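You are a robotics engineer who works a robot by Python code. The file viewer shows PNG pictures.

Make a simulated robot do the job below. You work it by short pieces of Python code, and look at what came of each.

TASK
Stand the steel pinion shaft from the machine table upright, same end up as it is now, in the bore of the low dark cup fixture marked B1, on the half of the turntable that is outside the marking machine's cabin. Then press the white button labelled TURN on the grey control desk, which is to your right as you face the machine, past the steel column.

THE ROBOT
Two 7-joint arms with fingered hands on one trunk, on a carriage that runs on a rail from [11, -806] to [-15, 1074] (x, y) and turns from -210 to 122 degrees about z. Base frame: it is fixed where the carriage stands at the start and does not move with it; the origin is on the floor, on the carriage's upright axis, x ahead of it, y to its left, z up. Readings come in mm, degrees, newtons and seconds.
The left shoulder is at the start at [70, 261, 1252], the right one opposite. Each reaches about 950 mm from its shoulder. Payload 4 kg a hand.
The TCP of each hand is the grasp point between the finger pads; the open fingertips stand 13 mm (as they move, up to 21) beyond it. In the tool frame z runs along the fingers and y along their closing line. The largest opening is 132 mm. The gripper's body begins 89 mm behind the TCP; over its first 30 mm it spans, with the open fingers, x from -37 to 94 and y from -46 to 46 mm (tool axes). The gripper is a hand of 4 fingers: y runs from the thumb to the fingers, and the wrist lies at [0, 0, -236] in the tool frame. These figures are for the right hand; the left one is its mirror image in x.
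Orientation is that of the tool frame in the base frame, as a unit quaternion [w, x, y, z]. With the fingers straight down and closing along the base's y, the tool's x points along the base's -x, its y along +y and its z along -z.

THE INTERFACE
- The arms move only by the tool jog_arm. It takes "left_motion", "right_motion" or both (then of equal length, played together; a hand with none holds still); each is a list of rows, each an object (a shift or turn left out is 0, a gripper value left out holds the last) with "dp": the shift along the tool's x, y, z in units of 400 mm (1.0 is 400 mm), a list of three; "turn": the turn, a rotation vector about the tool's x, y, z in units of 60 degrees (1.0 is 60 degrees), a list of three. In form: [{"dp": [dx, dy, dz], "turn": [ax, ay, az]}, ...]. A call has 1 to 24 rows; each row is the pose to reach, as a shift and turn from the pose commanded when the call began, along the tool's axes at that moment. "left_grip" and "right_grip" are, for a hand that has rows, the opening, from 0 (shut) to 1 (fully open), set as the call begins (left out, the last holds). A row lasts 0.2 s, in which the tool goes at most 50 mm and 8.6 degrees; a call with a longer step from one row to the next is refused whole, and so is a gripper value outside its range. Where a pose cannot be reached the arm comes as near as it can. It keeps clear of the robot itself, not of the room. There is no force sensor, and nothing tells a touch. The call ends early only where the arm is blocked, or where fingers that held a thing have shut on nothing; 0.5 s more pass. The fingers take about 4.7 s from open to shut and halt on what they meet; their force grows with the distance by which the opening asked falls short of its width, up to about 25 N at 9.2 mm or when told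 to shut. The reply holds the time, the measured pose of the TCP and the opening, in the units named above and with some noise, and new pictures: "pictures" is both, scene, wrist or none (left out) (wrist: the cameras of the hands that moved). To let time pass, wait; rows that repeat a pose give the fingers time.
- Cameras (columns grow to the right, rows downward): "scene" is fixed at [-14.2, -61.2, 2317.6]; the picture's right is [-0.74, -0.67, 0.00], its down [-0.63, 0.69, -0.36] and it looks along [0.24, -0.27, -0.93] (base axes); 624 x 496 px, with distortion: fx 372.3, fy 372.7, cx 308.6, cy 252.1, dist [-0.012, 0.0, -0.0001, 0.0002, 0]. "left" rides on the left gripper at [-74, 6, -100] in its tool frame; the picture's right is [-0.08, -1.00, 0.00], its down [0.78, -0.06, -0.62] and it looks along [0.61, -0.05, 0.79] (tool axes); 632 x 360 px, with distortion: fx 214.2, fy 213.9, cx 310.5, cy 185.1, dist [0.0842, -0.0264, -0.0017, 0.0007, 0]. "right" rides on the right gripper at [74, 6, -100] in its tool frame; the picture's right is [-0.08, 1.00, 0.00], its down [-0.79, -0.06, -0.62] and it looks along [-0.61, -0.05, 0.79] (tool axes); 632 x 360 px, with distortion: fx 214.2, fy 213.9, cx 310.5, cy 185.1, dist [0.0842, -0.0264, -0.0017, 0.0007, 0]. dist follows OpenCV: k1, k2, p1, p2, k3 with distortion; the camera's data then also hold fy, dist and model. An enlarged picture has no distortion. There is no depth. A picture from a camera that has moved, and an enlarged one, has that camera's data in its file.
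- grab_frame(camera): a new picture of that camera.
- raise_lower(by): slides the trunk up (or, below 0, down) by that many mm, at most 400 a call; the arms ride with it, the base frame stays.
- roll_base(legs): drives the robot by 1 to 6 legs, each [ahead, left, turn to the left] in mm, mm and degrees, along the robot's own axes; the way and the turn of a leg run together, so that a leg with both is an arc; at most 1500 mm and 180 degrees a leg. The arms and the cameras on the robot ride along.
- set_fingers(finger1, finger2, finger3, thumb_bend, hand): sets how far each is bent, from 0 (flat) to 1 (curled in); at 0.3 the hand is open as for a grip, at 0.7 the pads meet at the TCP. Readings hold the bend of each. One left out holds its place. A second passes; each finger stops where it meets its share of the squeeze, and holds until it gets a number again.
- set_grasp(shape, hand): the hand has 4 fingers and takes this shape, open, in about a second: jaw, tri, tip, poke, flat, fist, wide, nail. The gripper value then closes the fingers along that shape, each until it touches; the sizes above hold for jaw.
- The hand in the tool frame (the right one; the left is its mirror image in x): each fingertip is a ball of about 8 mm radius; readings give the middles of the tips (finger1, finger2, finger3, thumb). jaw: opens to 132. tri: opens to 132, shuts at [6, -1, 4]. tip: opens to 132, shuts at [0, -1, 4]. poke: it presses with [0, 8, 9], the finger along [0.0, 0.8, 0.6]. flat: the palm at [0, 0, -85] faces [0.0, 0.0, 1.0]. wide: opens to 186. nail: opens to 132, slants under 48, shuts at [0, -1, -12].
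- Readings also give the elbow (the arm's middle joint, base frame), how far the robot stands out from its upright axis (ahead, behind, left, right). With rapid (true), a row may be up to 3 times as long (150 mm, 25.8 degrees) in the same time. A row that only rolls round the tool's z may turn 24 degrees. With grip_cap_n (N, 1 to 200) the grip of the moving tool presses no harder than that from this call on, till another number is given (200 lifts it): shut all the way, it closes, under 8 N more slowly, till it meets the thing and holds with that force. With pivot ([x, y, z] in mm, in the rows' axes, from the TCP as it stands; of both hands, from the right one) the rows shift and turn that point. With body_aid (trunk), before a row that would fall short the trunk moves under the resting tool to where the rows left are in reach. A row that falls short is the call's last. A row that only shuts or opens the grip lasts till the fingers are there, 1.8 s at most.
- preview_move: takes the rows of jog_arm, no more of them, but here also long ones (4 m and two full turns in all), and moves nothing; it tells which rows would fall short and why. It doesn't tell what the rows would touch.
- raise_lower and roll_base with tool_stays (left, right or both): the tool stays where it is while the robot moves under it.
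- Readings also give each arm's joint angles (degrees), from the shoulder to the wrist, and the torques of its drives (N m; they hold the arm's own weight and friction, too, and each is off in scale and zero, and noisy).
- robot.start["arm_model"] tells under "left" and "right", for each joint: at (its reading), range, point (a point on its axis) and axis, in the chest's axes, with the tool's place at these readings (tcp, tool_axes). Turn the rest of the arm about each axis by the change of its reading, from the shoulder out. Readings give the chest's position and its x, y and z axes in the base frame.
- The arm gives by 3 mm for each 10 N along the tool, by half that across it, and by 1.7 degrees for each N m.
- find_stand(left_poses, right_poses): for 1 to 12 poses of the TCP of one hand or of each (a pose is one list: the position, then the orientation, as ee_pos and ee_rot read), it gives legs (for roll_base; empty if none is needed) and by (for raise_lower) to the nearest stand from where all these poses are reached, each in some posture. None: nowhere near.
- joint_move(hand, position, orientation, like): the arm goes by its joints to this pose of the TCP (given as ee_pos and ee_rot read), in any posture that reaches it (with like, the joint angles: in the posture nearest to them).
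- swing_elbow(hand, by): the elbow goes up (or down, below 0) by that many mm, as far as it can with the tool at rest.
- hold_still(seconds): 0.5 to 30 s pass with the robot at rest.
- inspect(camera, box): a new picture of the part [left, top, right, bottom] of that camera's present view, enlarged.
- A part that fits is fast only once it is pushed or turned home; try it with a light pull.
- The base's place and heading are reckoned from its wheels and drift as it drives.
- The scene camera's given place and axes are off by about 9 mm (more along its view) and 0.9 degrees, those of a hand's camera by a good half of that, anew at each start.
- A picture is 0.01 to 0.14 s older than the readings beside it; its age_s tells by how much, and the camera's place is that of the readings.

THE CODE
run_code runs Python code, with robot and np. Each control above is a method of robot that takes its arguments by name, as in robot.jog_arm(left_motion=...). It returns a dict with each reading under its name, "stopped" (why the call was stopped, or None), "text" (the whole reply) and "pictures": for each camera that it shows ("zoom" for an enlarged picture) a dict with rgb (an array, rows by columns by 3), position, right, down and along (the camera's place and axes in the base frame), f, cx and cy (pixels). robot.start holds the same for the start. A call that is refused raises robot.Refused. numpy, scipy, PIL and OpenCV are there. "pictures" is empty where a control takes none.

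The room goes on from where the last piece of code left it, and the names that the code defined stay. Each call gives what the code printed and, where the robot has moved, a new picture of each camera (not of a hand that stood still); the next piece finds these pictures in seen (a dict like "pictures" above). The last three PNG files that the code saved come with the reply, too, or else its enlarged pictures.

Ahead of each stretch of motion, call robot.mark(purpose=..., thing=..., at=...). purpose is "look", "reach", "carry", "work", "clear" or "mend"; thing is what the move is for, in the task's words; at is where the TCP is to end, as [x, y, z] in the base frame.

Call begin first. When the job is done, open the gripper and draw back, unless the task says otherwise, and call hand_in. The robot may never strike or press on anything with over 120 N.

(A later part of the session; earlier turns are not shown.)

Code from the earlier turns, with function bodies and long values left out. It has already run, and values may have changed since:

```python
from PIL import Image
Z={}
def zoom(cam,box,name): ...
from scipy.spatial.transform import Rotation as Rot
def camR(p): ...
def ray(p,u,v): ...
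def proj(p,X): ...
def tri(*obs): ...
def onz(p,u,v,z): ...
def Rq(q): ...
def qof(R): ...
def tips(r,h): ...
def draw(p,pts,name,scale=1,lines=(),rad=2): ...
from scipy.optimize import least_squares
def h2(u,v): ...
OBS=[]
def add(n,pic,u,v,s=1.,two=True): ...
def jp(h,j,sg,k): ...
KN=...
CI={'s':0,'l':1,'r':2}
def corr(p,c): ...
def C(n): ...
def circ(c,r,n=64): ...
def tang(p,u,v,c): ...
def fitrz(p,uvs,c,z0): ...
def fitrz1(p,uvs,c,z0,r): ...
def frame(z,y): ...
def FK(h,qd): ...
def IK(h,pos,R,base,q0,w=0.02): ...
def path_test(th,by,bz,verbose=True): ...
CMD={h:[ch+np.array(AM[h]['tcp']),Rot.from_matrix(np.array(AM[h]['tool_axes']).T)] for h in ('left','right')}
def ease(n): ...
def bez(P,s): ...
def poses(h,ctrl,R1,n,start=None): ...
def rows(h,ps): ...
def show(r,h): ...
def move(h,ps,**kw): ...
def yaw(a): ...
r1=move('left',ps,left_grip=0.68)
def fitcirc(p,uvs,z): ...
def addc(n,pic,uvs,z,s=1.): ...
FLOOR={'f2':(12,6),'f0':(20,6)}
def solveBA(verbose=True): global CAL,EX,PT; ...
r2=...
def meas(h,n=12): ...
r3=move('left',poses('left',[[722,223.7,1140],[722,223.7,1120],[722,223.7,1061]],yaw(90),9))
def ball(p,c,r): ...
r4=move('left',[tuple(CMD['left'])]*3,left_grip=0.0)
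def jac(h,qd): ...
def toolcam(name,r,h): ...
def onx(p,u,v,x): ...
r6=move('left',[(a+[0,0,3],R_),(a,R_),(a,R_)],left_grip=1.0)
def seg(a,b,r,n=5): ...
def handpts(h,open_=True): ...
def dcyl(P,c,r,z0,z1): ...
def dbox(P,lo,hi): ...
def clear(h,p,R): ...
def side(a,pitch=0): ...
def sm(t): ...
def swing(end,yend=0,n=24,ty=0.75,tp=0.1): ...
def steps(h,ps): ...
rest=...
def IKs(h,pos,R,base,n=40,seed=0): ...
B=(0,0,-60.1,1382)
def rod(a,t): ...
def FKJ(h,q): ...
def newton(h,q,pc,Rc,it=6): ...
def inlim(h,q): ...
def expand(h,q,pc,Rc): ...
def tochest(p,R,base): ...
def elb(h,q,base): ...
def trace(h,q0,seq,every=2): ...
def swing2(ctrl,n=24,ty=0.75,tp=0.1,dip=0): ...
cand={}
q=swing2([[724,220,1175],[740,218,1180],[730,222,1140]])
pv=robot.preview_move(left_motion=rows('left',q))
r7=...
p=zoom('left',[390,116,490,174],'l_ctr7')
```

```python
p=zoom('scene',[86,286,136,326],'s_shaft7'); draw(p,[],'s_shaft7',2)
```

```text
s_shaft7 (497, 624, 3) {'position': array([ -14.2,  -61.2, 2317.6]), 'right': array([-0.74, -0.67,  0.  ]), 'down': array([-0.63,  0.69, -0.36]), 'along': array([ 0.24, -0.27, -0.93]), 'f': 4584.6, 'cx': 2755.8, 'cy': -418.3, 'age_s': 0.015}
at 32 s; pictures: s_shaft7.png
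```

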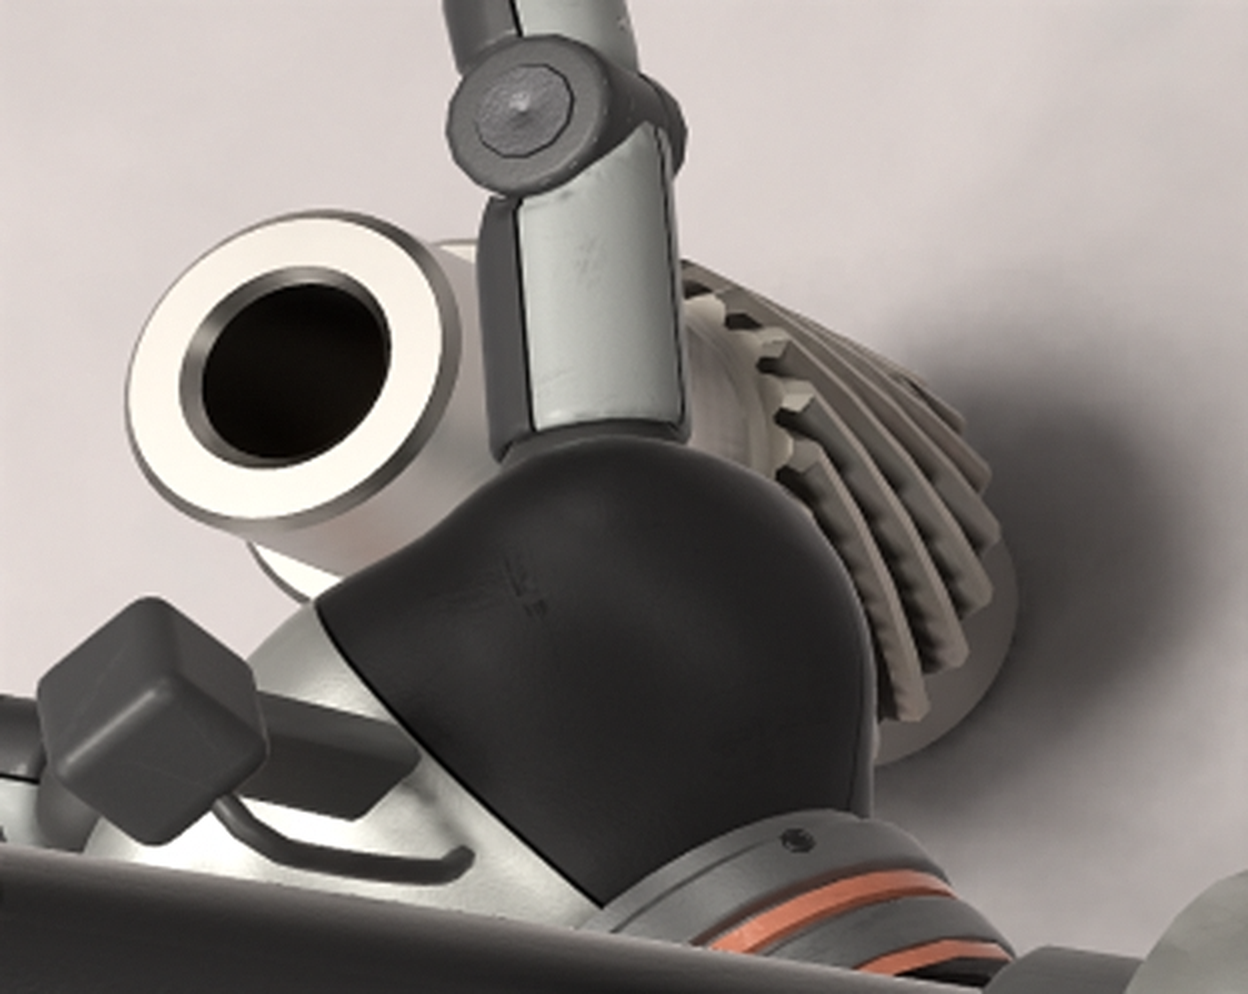

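```python
for i,uv in enumerate([(466,371),(630,446),(813,470),(892,426),(825,348),(667,282),(505,262),(421,296)]): add(f'c{i}','l_ctr7',*uv)
add('h1','l_cup7',626,464);add('h0','l_cup7',785,380,2)
addc('cup','l_cup7',[(501,108),(555,72),(700,118),(801,228),(745,264),(600,218)],968)
addc('topb','l_top7',[(411,372),(632,176),(855,378),(632,576)],1080,2)
addc('topb','s_shaft7',[(179,388),(308,265),(391,345),(264,468)],1080,1)
addc('top','l_top2',[(448,402),(635,240),(818,402),(632,563)],1080,2)
addc('cup','l_cup2',[(518,578),(670,492),(790,556),(640,641)],968);add('h1','l_cup2',412,348);add('h2','l_cup2',742,266)
addc('top','l_top3',[(359,402),(623,205),(886,400),(623,597)],1080,2)
addc('cup','l_cup3',[(523,567),(690,490),(806,540),(640,618)],968);add('h1','l_cup3',406,314);add('h2','l_cup3',749,235)
RAD=[('top','l_top1',[(436,385),(637,202),(837,385),(637,578)]),('top','l_top2',[(448,402),(635,240),(818,402),(632,563)]),('top','l_top3',[(359,402),(623,205),(886,400),(623,597)]),('topb','l_top7',[(411,372),(632,176),(855,378),(632,576)]),('topb','s_shaft7',[(179,388),(308,265),(391,345),(264,468)])]
PT['topb']=fitcirc(C('s_shaft7'),RAD[-1][2],PT['top'][2])[0]
def wcorr(p,x):
    q=dict(p);R=Rot.from_rotvec(np.radians(x[3:]));q['position']=p['position']+x[:3]
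    for k in('right','down','along'):q[k]=R.apply(p[k])
    return q
def pnp(pics):
    O=[o for o in OBS if o[1] in pics]
    def f(x):
        r=[(proj(wcorr(C(o[1]),x),PT[o[0]])[0]-o[2:4])/o[4] for o in O]
        r+=[[(fitcirc(wcorr(C(pc),x),uv,PT[n][2])[1]-14.42)/.05] for n,pc,uv in RAD if pc in pics]
        return np.concatenate(r)
    s=least_squares(f,np.zeros(6));return s.x,s.fun
print(pnp(['l_top7','l_cup7','l_ctr7']))
print(pnp(['l_top1','l_cup1','l_ctr1']))
for r in (r1,r2,r3,r7):
    b=(0,0,r['robot x, y, heading'][2],r['chest position'][2]);p,R,_,_=FKJ('left',np.array(r['left_joint angles']));Bm=Rot.from_euler('z',b[2],degrees=True)
    print(Bm.apply(p)+r['chest position']-r['left_ee_pos'],np.degrees((Bm*Rot.from_matrix(R)*Rq(r['left_ee_rot']).inv()).as_rotvec()))
```

```text
cup l_cup7 [ 869.76 -119.21  968.  ] 26.29 [-0.16 -0.19  0.33 -0.1  -0.3   0.42]
topb l_top7 [ 711.8   223.15 1080.  ] 13.67 [ 0.01 -0.01  0.01 -0.01]
topb s_shaft7 [ 723.1   224.57 1080.  ] 14.42 [ 0.03 -0.03  0.03 -0.03]
top l_top2 [ 722.71  223.24 1080.  ] 14.45 [-0.01  0.01 -0.01  0.01]
cup l_cup2 [ 883.   -125.64  968.  ] 26.68 [ 0.12 -0.12  0.12 -0.11]
top l_top3 [ 722.74  225.01 1080.  ] 14.26 [-0.05  0.05 -0.05  0.04]
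cup l_cup3 [ 882.74 -125.03  968.  ] 26.54 [ 0.06 -0.06  0.06 -0.06]
(array([6.48, 0.94, 8.13, 0.24, 0.09, 0.04]), array([-0.08,  0.34, -0.78,  0.05, -0.43,  0.06,  0.17,  0.32,  0.29, -0.2 ,  0.23, -0.28,  0.29, -0.46,  0.07, -0.  ,  0.52,  0.23,  0.03, -0.14, -0.34,
        0.1 ,  0.04, -0.16,  0.1 ]))
(array([-0.02, -0.02, -0.25, -0.02, -0.  ,  0.01]), array([ 0.13, -0.28,  0.2 ,  0.  , -0.13,  0.13, -0.22,  0.06,  0.12,  0.1 ,  0.14,  0.03, -0.21, -0.04, -0.03, -0.02,  0.03]))
[1.26 0.49 0.15] [ 0.01 -0.1  -0.03]
[-1.45  0.34 -0.31] [0.12 0.02 0.06]
[-1.4  -1.55  0.54] [-0.    0.02  0.09]
[-0.19  1.37 -0.14] [ 0.06 -0.06  0.12]
at 32 s; pictures: none, as the robot has not moved
```

```python
def vkey(n): return (n[0],)+tuple(np.round(Z[n]['position']/3).astype(int).tolist())
VN={}
def solveBA2(show_=('c0','cup','top','topb','h0','h1','h2','stk','f0','f2','post')):
    global CAL,PT,EX,VN,RH
    names=sorted({o[0] for o in OBS});pics=sorted({o[1] for o in OBS}|{o[1] for o in KN});views=sorted({vkey(k) for k in pics if k[0]!='s'});nv=len(views)
    X0=[PT[n] if n in PT else tri(*[(C(o[1]),o[2],o[3]) for o in OBS if o[0]==n])[0] for n in names]
    R0={k:camR(Z[k]) for k in pics}
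    def nrm(k,u,v): d=R0[k].T@ray(Z[k],u,v)[1];return d/d[2]
    N1=np.array([nrm(o[1],o[2],o[3])[:2] for o in OBS+KN]);W1=np.array([Z[o[1]]['f']/o[4] for o in OBS+KN]);I1=[pics.index(o[1]) for o in OBS+KN];IP=[names.index(o[0]) for o in OBS]
    NR=[np.array([nrm(pc,*h2(*a)) for a in uv]) for n,pc,uv in RAD]
    def res(x):
        Cc=x[:18].reshape(3,6);e=x[18:20];rh=x[20];V=x[21:21+6*nv].reshape(-1,6);Pa=x[21+6*nv:].reshape(-1,3);P=dict(zip(names,Pa))
        RC=Rot.from_rotvec(np.radians(Cc[:,3:])).as_matrix();RV=Rot.from_rotvec(np.radians(V[:,3:])).as_matrix();Rs=[];Os=[]
        for k in pics:
            ci=CI[k[0]];R=R0[k]@RC[ci];o=Z[k]['position']+R0[k]@Cc[ci,:3]
            if ci: vi=views.index(vkey(k));R=RV[vi]@R;o=o+V[vi,:3]
            Rs.append(R);Os.append(o)
        Rs=np.array(Rs);Os=np.array(Os)
        X=np.vstack([Pa[IP]]+[o[0](e) for o in KN]);Xc=np.einsum('ni,nij->nj',X-Os[I1],Rs[I1])
        r=[((Xc[:,:2]/Xc[:,2:]-N1)*W1[:,None]).ravel()]
        r+=[Cc[0]/[6,6,10,.6,.6,.6],Cc[1]/[4,4,5,.35,.35,.35],Cc[2]/[4,4,5,.35,.35,.35],(V/[.9,.9,.9,.15,.15,.15]).ravel()]
        for g in ([f'c{i}' for i in range(8)],['h0','h1','h2'],['stk','stk2'],['f0','f1'],['f3','f4','f5','f6'],['top','topb']):
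            z=np.array([P[k][2] for k in g]);r.append((z-z.mean())/.2)
        r.append([(P[k][2]-a)/b for k,(a,b) in FLOOR.items()])
        for (n,pc,uv),nr in zip(RAD,NR):
            i=pics.index(pc);D=nr@Rs[i].T;Q=Os[i]+D*((P[n][2]-Os[i][2])/D[:,2:]);r.append([(np.linalg.norm(Q-P[n],axis=1).mean()-rh)/.06])
        return np.concatenate(r)
    s=least_squares(res,np.r_[CAL.ravel(),EX,14.4,np.zeros(6*nv),np.ravel(X0)],loss='soft_l1',f_scale=2)
    CAL=s.x[:18].reshape(3,6);EX=s.x[18:20];RH=s.x[20];VN=dict(zip(views,s.x[21:21+6*nv].reshape(-1,6)));PT=dict(zip(names,s.x[21+6*nv:].reshape(-1,3)))
    sd=np.sqrt(np.diag(np.linalg.inv(s.jac.T@s.jac)))
    print(CAL,EX,RH);print(sd[:18].reshape(3,6))
    for k,v in VN.items():print(k,v)
    for i,n in enumerate(names):
        if n in show_ or n[0]=='b':print(n,PT[n],sd[21+6*nv+3*i:][:3])
    rr=res(s.x)
    print([(o[0] if isinstance(o[0],str) else 'K',o[1],rr[2*i:2*i+2].round(1).tolist()) for i,o in enumerate(OBS+KN) if np.abs(rr[2*i:2*i+2]).max()>1])
FLOOR={'f2':(12,8),'f0':(20,8)}
solveBA2()
T=PT['top'];pS=C('s_shaft2')
print('2nd top',fitrz(pS,[(643,400),(600,290),(610,510),(520,597)],T,1046))
print('gear top',fitrz(pS,[(645,254),(800,350),(823,470),(780,595),(668,692),(535,740)],T,1010))
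print('gear bot',fitrz(pS,[(978,440),(1005,555),(968,670),(865,772),(735,812)],T,950))
print('foot',fitrz(pS,[(1008,535),(1025,600),(1005,672),(950,740),(880,770)],T,915))
draw(C('l_g0'),tips(r3,'left'),'l_g0',2,lines=[ball(C('l_g0'),c,8.5) for c in tips(r3,'left')])
```

```text
[[-10.87   1.36  -9.94  -0.28  -0.05  -0.41]
 [  0.15  -5.27  -2.84   0.04   0.08   0.18]
 [  5.96  -3.57  11.42   0.17   0.3    0.04]] [61.82 57.66] 14.427576862667081
[[2.44 2.77 3.49 0.13 0.13 0.08]
 [0.84 0.75 1.28 0.11 0.09 0.13]
 [1.9  1.5  1.83 0.17 0.18 0.16]]
('l', 210, 76, 404) [ 0.5   0.74  0.5   0.05 -0.05  0.04]
('l', 229, 97, 432) [ 0.07 -0.1   0.05 -0.04 -0.03  0.03]
('l', 235, 106, 416) [-0.21  0.48 -0.24 -0.06 -0.04 -0.01]
('l', 238, 99, 416) [ 1.2  -0.31 -0.22 -0.03  0.01 -0.02]
('l', 239, 99, 386) [-0.23 -0.51  0.92  0.02  0.    0.04]
('r', 148, -62, 446) [ 0.04  0.24 -0.3   0.05  0.03  0.03]
c0 [1291.67 -186.32  899.  ] [2.69 1.88 2.12]
cup [ 881.7  -124.81  962.96] [1.29 1.39 1.5 ]
f0 [   71.48 -1267.15    20.05] [3.86 6.8  6.04]
f2 [ 151.63 -951.54   13.83] [3.54 5.53 5.95]
h0 [ 858.79 -165.93  922.15] [1.35 1.45 1.54]
h1 [ 835.99 -113.31  922.14] [1.22 1.31 1.53]
h2 [896.78 -80.33 922.14] [1.31 1.3  1.53]
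post [ 648.57  372.94 1116.2 ] [0.88 1.4  1.68]
stk [699.19 310.97 902.43] [1.22 1.53 1.85]
top [ 721.98  224.33 1073.64] [0.88 0.86 1.13]
topb [ 723.67  224.61 1073.64] [0.91 0.84 1.15]
[('K', 's_rh', [-1.0, -1.2]), ('K', 's_lh', [-2.0, -0.2])]
2nd top (array([  28.54, 1034.83]), array([ 0.15,  0.02,  0.07, -0.24]))
gear top (array([ 36.3, 997.2]), array([-0.06,  0.37,  0.23,  0.36, -0.97,  0.07]))
gear bot (array([ 35.5 , 936.59]), array([ 0.03,  0.01,  0.02, -0.04, -0.02]))
foot (array([ 23.55, 903.55]), array([ 0.08,  0.08, -0.2 ,  0.21, -0.18]))
at 32 s; pictures: l_g0.png
```

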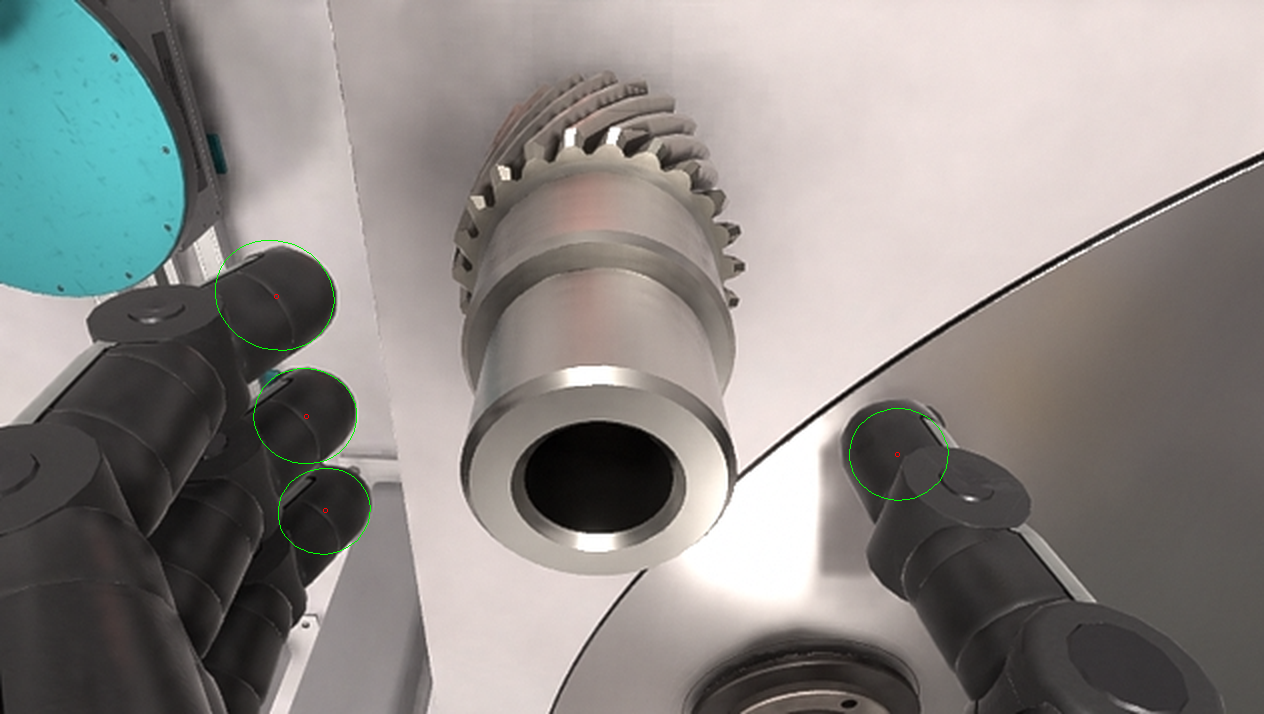

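```python
for n,r,uv in [('l_g0',r3,[(155,314),(5,470)]),('l_g1',r4,[(369,307),(177,441)])]:
    print(n,[onx(toolcam(n,r,'left'),*a,-33) for a in uv])
for n,r,uv in [('l_g0',r3,[(966,488),(1117,665)]),('l_g1',r4,[(838,475),(1031,640)])]:
    print(n,'thumb',[onx(toolcam(n,r,'left'),*a,-12) for a in uv])
print([clear('left',np.array([730,222,z]),side(0)) for z in(1080,1030,965)])
r8=robot.raise_lower(by=-175);CMD['left'][0]=CMD['left'][0]-[0,0,175];show(r8,'left');print(r8['right_ee_pos'])
p=zoom('left',[130,130,500,360],'l_s8'); 
T=PT['topb']
draw(C('l_s8'),[],'l_s8',2,lines=[circ([T[0],T[1],z],r) for z,r in[(1034.8,28.5),(997.2,36.3),(936.6,36),(903.5,23)]])
p=zoom('left',[235,290,355,360],'l_foot8'); draw(p,[],'l_foot8',2)
```

```text
l_g0 [array([-33.  ,  57.94, -19.2 ]), array([-33.  ,  57.13, -48.49])]
l_g1 [array([-33.  ,  33.27, -13.89]), array([-33.  ,  44.42, -43.05])]
l_g0 thumb [array([-12.  , -53.37, -19.01]), array([-12.  , -58.93, -49.11])]
l_g1 thumb [array([-12.  , -34.18, -17.76]), array([-12.  , -49.97, -46.2 ])]
[{'shaft': np.float64(32.0), 'post': np.float64(73.0), 'sens': np.float64(31.0), 'prof': np.float64(122.0), 'table': np.float64(131.0)}, {'shaft': np.float64(21.0), 'post': np.float64(73.0), 'sens': np.float64(31.0), 'prof': np.float64(79.0), 'table': np.float64(82.0)}, {'shaft': np.float64(21.0), 'post': np.float64(73.0), 'sens': np.float64(33.0), 'prof': np.float64(43.0), 'table': np.float64(18.0)}]
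t 34.9 stopped None
  left ee_pos [730.0, 221.9, 966.3]
  left ee_rot [0.708, 0.001, 0.707, -0.003]
  left width 131.7
  left bend [0.3, 0.3, 0.3, 0.3]
  left fingertips [[-23.0, 74.0, 4.9], [-0.1, 72.9, 4.9], [23.0, 74.9, 4.8], [-0.4, -74.8, 4.3]]
  left joint angles [15.5, 108.4, -114.3, 121.3, -38.8, -105.3, -92.2]
  left joint torques [-0.06, 17.98, -0.93, -1.24, -0.37, -1.12, -0.07]
  left elbow [557.8, 280.2, 1286.9]
  cmd [730. 222. 965.] tool z [100.    -0.57   0.14] base [-1.8, -1.1, -60.1] [-1.0, -0.2, 1205.2]
[90.7, -543.1, 1061.2]
l_s8 (357, 632, 3) {'position': array([ 629.8,  228.5, 1039.1]), 'right': array([-0.  , -1.  ,  0.08]), 'down': array([-0.62, -0.06, -0.79]), 'along': array([ 0.79, -0.05, -0.61]), 'f': 342.5, 'cx': 309.8, 'cy': 87.6, 'age_s': 0.018}
l_foot8 (357, 632, 3) {'position': array([ 629.8,  228.5, 1039.1]), 'right': array([-0.  , -1.  ,  0.08]), 'down': array([-0.62, -0.06, -0.79]), 'along': array([ 0.79, -0.05, -0.61]), 'f': 1152.9, 'cx': 397.0, 'cy': -551.9, 'age_s': 0.018}
at 35 s; pictures: scene, right, left, l_s8.png, l_foot8.png
```

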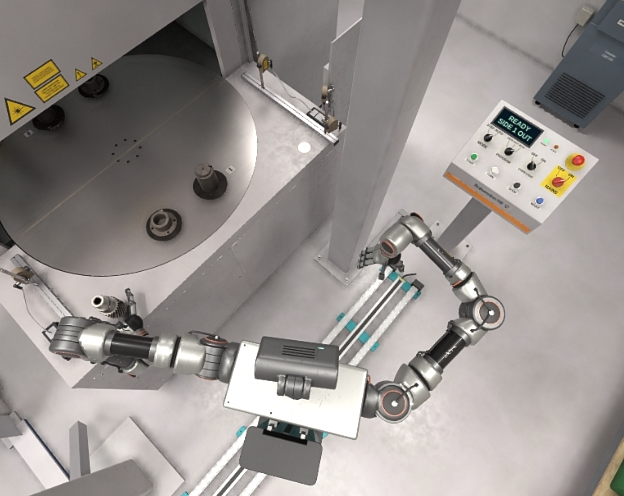

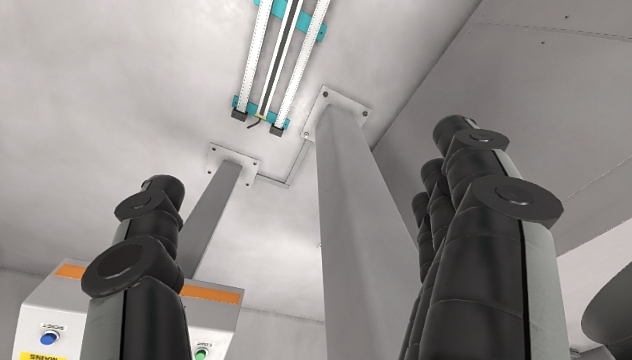

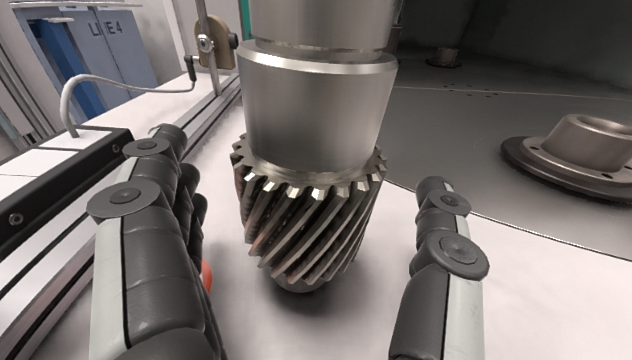

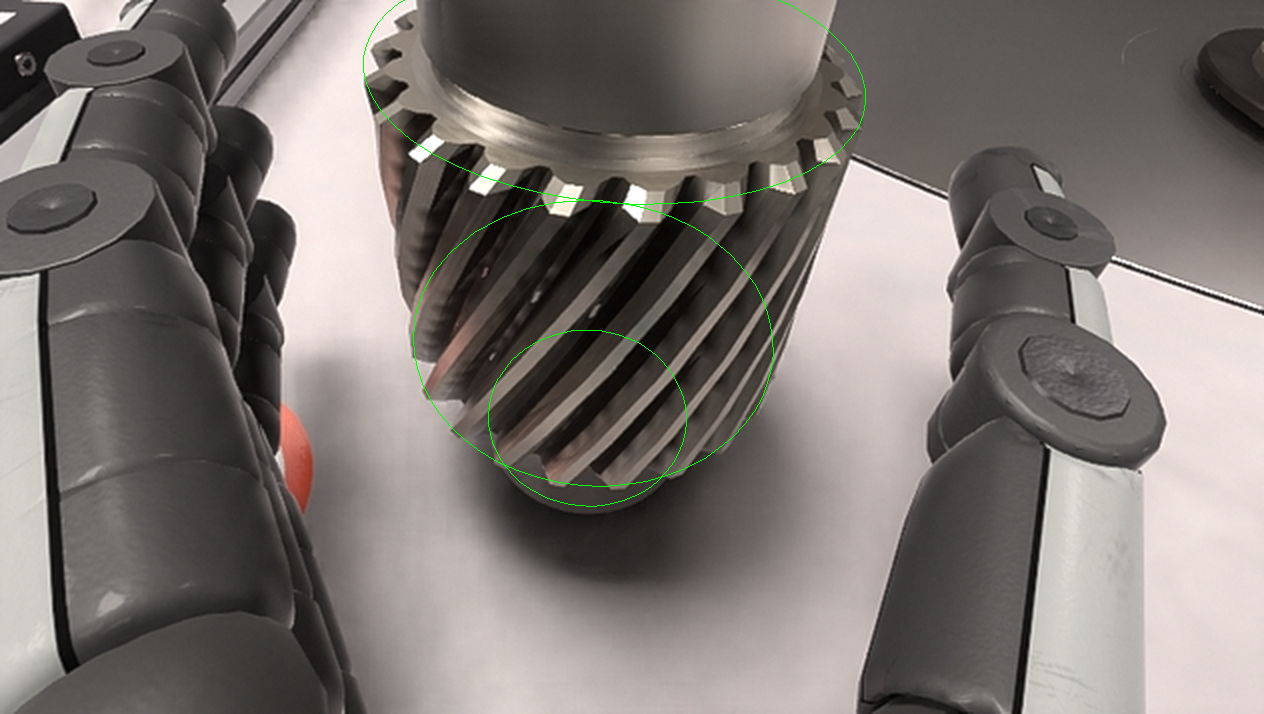

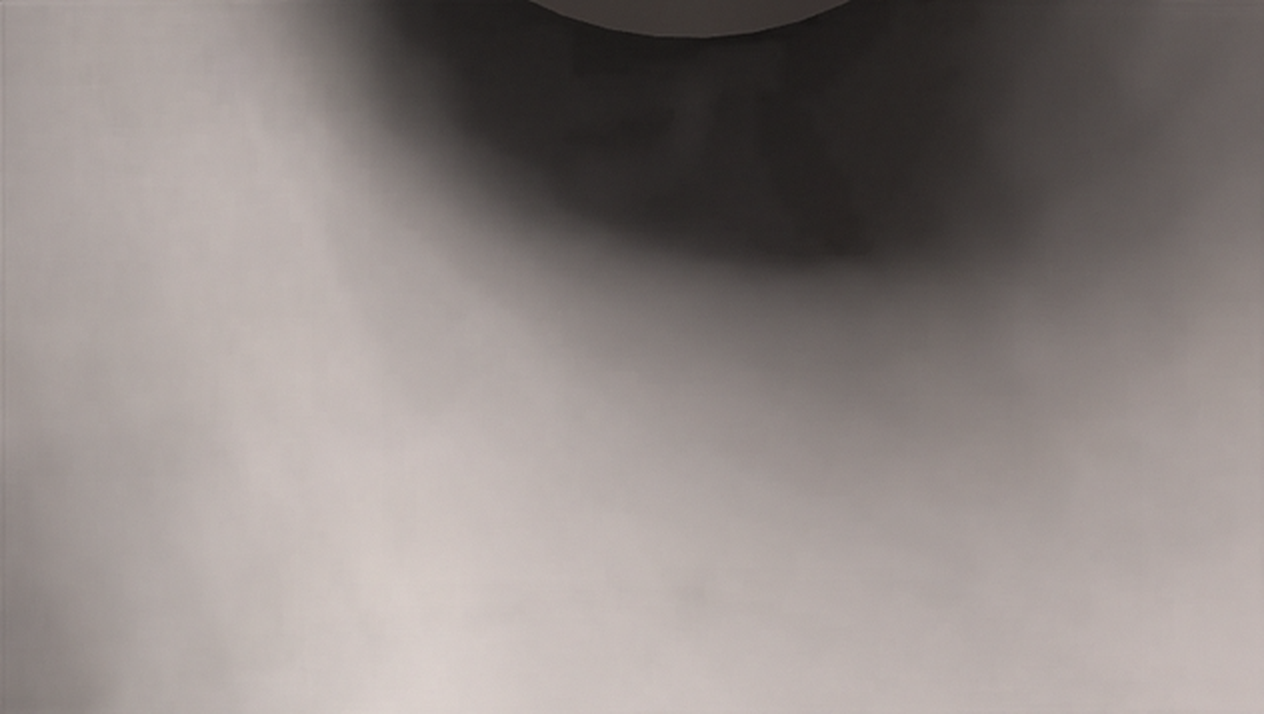

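```python
ps=poses('left',[[742,224.5,947],[770,224.5,946]],None,7)
rest=[(np.array(w),side(a)) for w,a in[([770,224,990],0),([770,224,1035],0),([810,135,1035],-5),([850,50,1035],-10),([890,-45,1035],-15),([927,-141,1035],-20),([927,-141,970],-20)]]
pv=robot.preview_move(left_motion=rows('left',ps+rest));print(pv['text'])
if 'every row is in reach' in pv['text']:
    robot.mark(purpose='reach',thing='steel pinion shaft',at=[770,224.5,946])
    r9=move('left',ps)
    p=zoom('scene',[80,270,160,340],'s_g9'); draw(p,[],'s_g9',2)
    p=zoom('left',[60,30,570,360],'l_s9')
    draw(C('l_s9'),[],'l_s9',2,lines=[circ([T[0],T[1],z],r) for z,r in[(997.2,36.3),(936.6,36)]])
```

```text
every row is in reach
left fingertips at the last pose, as now bent (base frame): [[956.0, -74.0, 993.0], [956.0, -75.0, 970.0], [956.0, -74.0, 947.0], [904.0, -214.0, 971.0]]
t 36.6 stopped None
  left ee_pos [770.0, 223.8, 945.0]
  left ee_rot [0.708, 0.0, 0.706, -0.003]
  left width 131.7
  left bend [0.3, 0.3, 0.3, 0.3]
  left fingertips [[-23.0, 74.0, 4.9], [-0.1, 72.9, 4.9], [23.0, 74.9, 4.8], [-0.4, -74.8, 4.3]]
  left joint angles [16.3, 106.1, -111.6, 113.8, -36.4, -99.5, -91.1]
  left joint torques [0.01, 19.24, -0.3, -1.36, -0.35, -1.0, -0.1]
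  left elbow [564.4, 277.4, 1271.2]
  cmd [770.  224.5 946. ] tool z [100.    -0.42   0.28] base [-1.8, -1.1, -60.1] [-0.6, -0.4, 1205.2]
s_g9 (497, 624, 3) {'position': array([ -14.2,  -61.2, 2317.6]), 'right': array([-0.74, -0.67,  0.  ]), 'down': array([-0.63,  0.69, -0.36]), 'along': array([ 0.24, -0.27, -0.93]), 'f': 2627.1, 'cx': 1648.2, 'cy': -126.4, 'age_s': 0.021}
l_s9 (357, 632, 3) {'position': array([ 669.5,  231.2, 1019.3]), 'right': array([-0.01, -1.  ,  0.08]), 'down': array([-0.62, -0.06, -0.78]), 'along': array([ 0.79, -0.05, -0.61]), 'f': 240.6, 'cx': 311.7, 'cy': 167.9, 'age_s': 0.033}
at 37 s; pictures: scene, left, s_g9.png, l_s9.png
```

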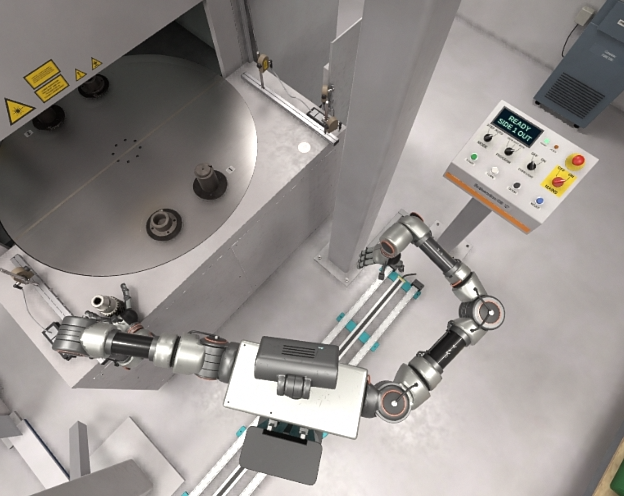

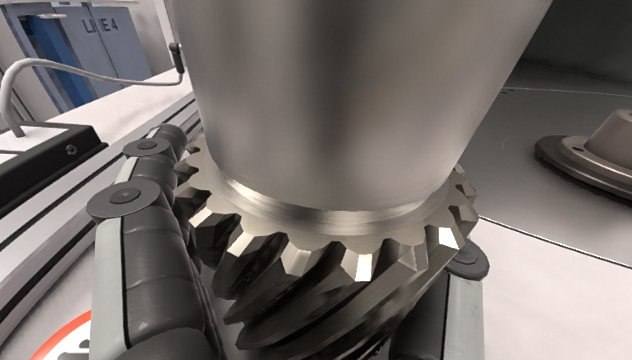

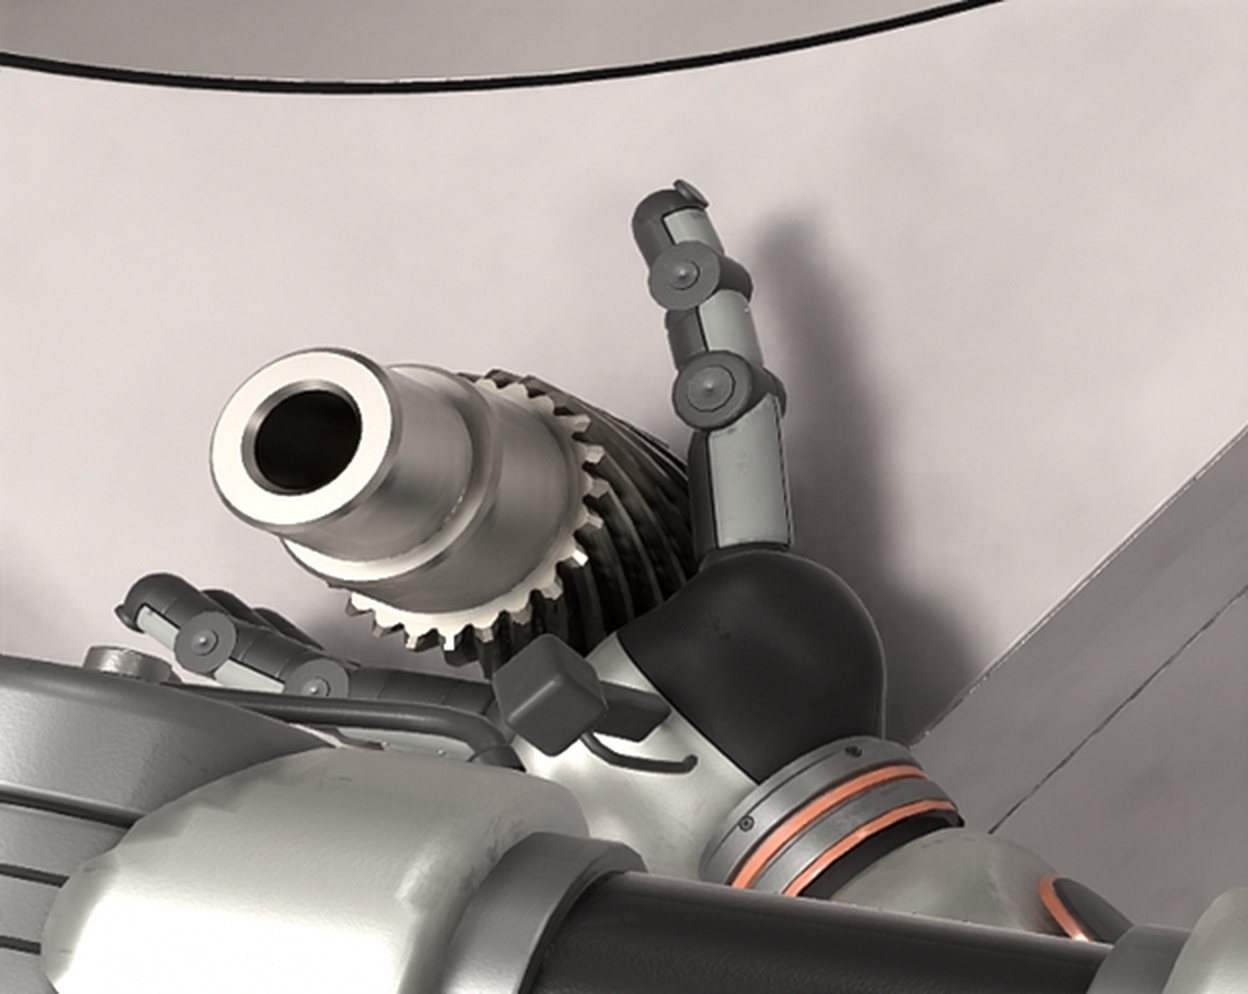

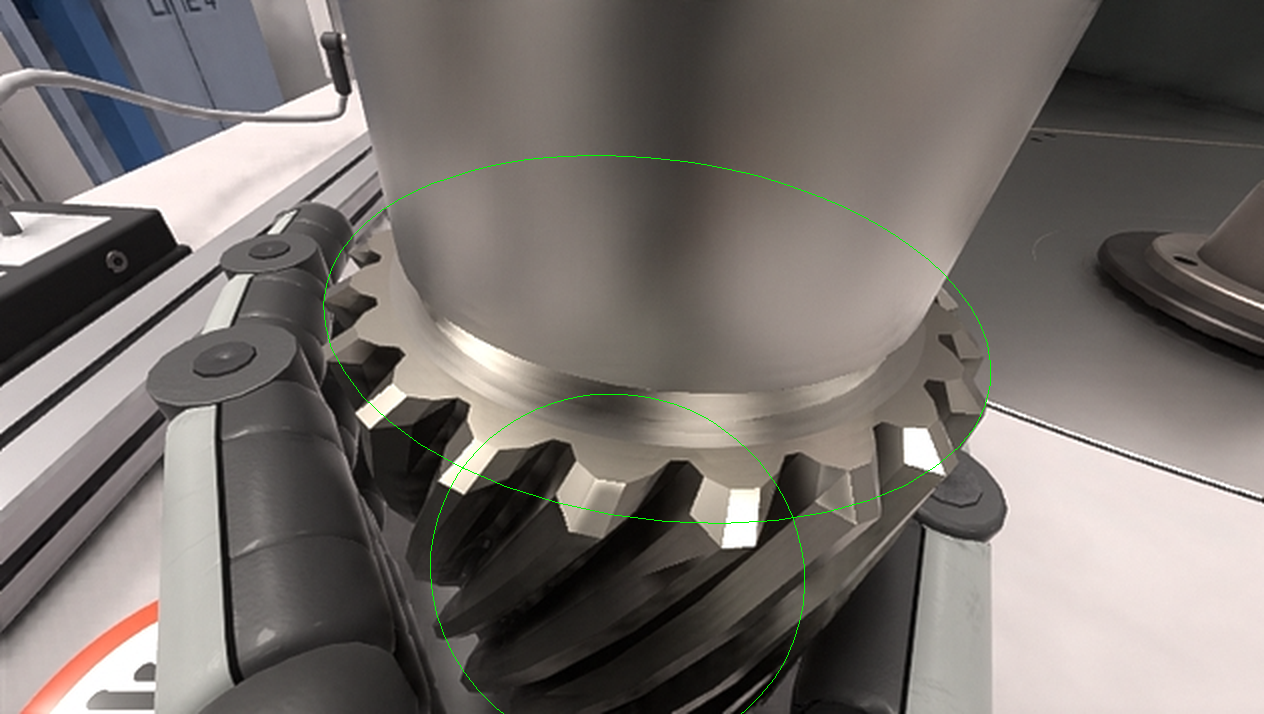

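```python
r10=robot.set_fingers(finger1=0.95,finger2=0.95,finger3=0.95,thumb_bend=0.95,hand='left');show(r10,'left')
p=zoom('scene',[80,270,160,340],'s_g10'); draw(p,[],'s_g10',2)
p=zoom('left',[60,30,570,360],'l_s10')
draw(C('l_s10'),[],'l_s10',2,lines=[circ([T[0],T[1],z],r) for z,r in[(997.2,36.3)]])
```

```text
t 37.9 stopped None
  left ee_pos [768.8, 225.5, 946.1]
  left ee_rot [0.707, 0.001, 0.707, -0.004]
  left width 86.9
  left bend [0.54, 0.47, 0.55, 0.36]
  left fingertips [[-22.8, 31.1, 10.3], [0.2, 44.6, 10.6], [22.8, 30.4, 11.3], [-0.3, -68.4, 4.8]]
  left joint angles [16.2, 106.1, -111.7, 113.8, -36.5, -99.5, -91.0]
  left joint torques [0.5, 19.24, 0.35, -1.64, -0.9, -1.01, -0.13]
  left elbow [562.2, 277.3, 1271.1]
  cmd [770.  224.5 946. ] tool z [100.    -0.71   0.  ] base [-1.8, -1.0, -60.1] [-0.7, -0.2, 1205.2]
s_g10 (497, 624, 3) {'position': array([ -14.2,  -61.2, 2317.6]), 'right': array([-0.74, -0.67,  0.  ]), 'down': array([-0.63,  0.69, -0.36]), 'along': array([ 0.24, -0.27, -0.93]), 'f': 2627.1, 'cx': 1648.2, 'cy': -126.4, 'age_s': 0.039}
l_s10 (357, 632, 3) {'position': array([ 669.5,  231.5, 1018.5]), 'right': array([-0.  , -1.  ,  0.08]), 'down': array([-0.62, -0.06, -0.79]), 'along': array([ 0.79, -0.05, -0.61]), 'f': 240.6, 'cx': 311.7, 'cy': 167.9, 'age_s': 0.018}
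at 38 s; pictures: scene, left, s_g10.png, l_s10.png
```

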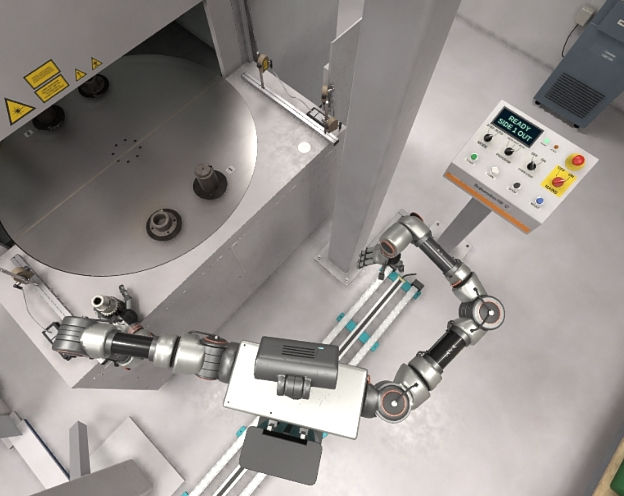

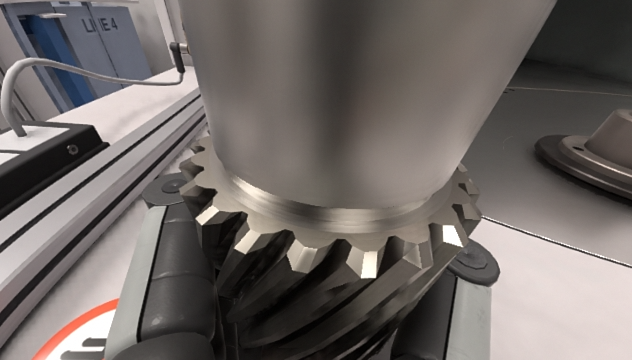

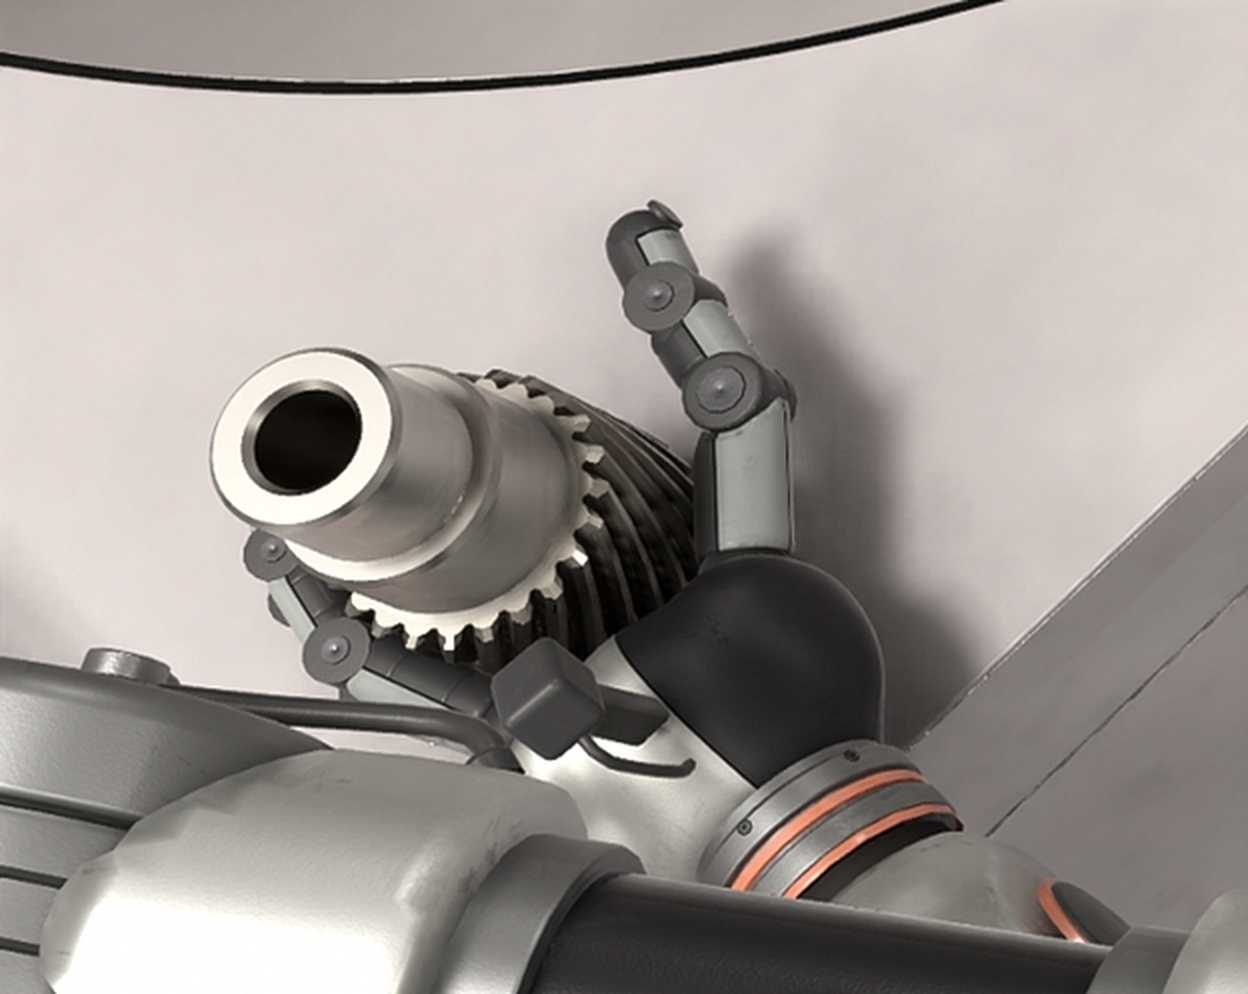

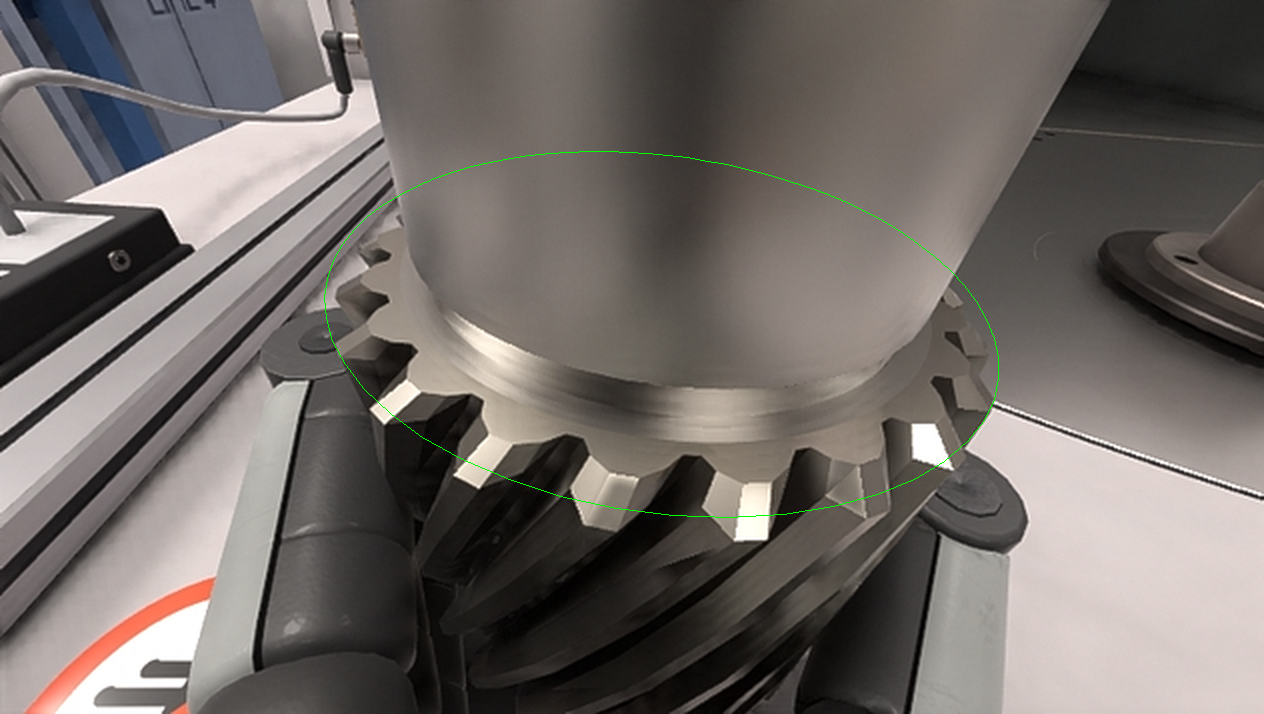

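```python
def nowtips(h='left'):
    pv=robot.preview_move(**{h+'_motion':[{'dp':[0,0,0]}]})
    k=[k for k in pv if 'fingertips' in k][0]
    return CMD[h][1].inv().apply(np.array(pv[k])-CMD[h][0])
print(nowtips())
sg=toolcam('s_g10',r10,'left')
print('f1',[onx(sg,*a,-34) for a in[(336,650),(270,549)]],'thumb',[onx(sg,*a,-13) for a in[(718,389),(657,294)]])
sg=toolcam('s_g9',r9,'left')
print('open f1',[onx(sg,*a,-34) for a in[(316,690),(205,641)]],'thumb',[onx(sg,*a,-13) for a in[(709,386),(682,272)]])
p=zoom('left',[100,200,380,360],'l_a'); Image.fromarray((255*(p['rgb']/255.)**.5).astype(np.uint8)).resize((1264,714)).save('l_a.png')
p=zoom('left',[300,220,550,360],'l_b'); Image.fromarray((255*(p['rgb']/255.)**.5).astype(np.uint8)).resize((1264,714)).save('l_b.png')
p=zoom('scene',[100,295,145,331],'s_b2'); Image.fromarray((255*(p['rgb']/255.)**.5).astype(np.uint8)).resize((1248,994)).save('s_b2.png')
```

```text
[[-23.   30.5  11. ]
 [ -0.   44.5  10. ]
 [ 23.   29.5  11. ]
 [ -0.  -68.5   5. ]]
f1 [array([-34.  ,  46.64, -43.23]), array([-34.  ,  42.78,  -9.01])] thumb [array([-13.  , -58.96, -48.12]), array([-13.  , -63.64, -15.17])]
open f1 [array([-34.  ,  58.39, -48.31]), array([-34.  ,  70.38, -16.99])] thumb [array([-13.  , -55.79, -46.39]), array([-13.  , -69.99, -15.86])]
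l_a (357, 632, 3) {'position': array([ 669.5,  231.5, 1018.5]), 'right': array([-0.  , -1.  ,  0.08]), 'down': array([-0.62, -0.06, -0.79]), 'along': array([ 0.79, -0.05, -0.61]), 'f': 498.5, 'cx': 468.7, 'cy': -33.8, 'age_s': 0.018}
l_b (357, 632, 3) {'position': array([ 669.5,  231.5, 1018.5]), 'right': array([-0.  , -1.  ,  0.08]), 'down': array([-0.62, -0.06, -0.79]), 'along': array([ 0.79, -0.05, -0.61]), 'f': 565.2, 'cx': 32.5, 'cy': -87.9, 'age_s': 0.018}
s_b2 (497, 624, 3) {'position': array([ -14.2,  -61.2, 2317.6]), 'right': array([-0.74, -0.67,  0.  ]), 'down': array([-0.63,  0.69, -0.36]), 'along': array([ 0.24, -0.27, -0.93]), 'f': 5096.7, 'cx': 2869.2, 'cy': -587.7, 'age_s': 0.039}
at 38 s; pictures: scene, l_a.png, l_b.png, s_b2.png
```

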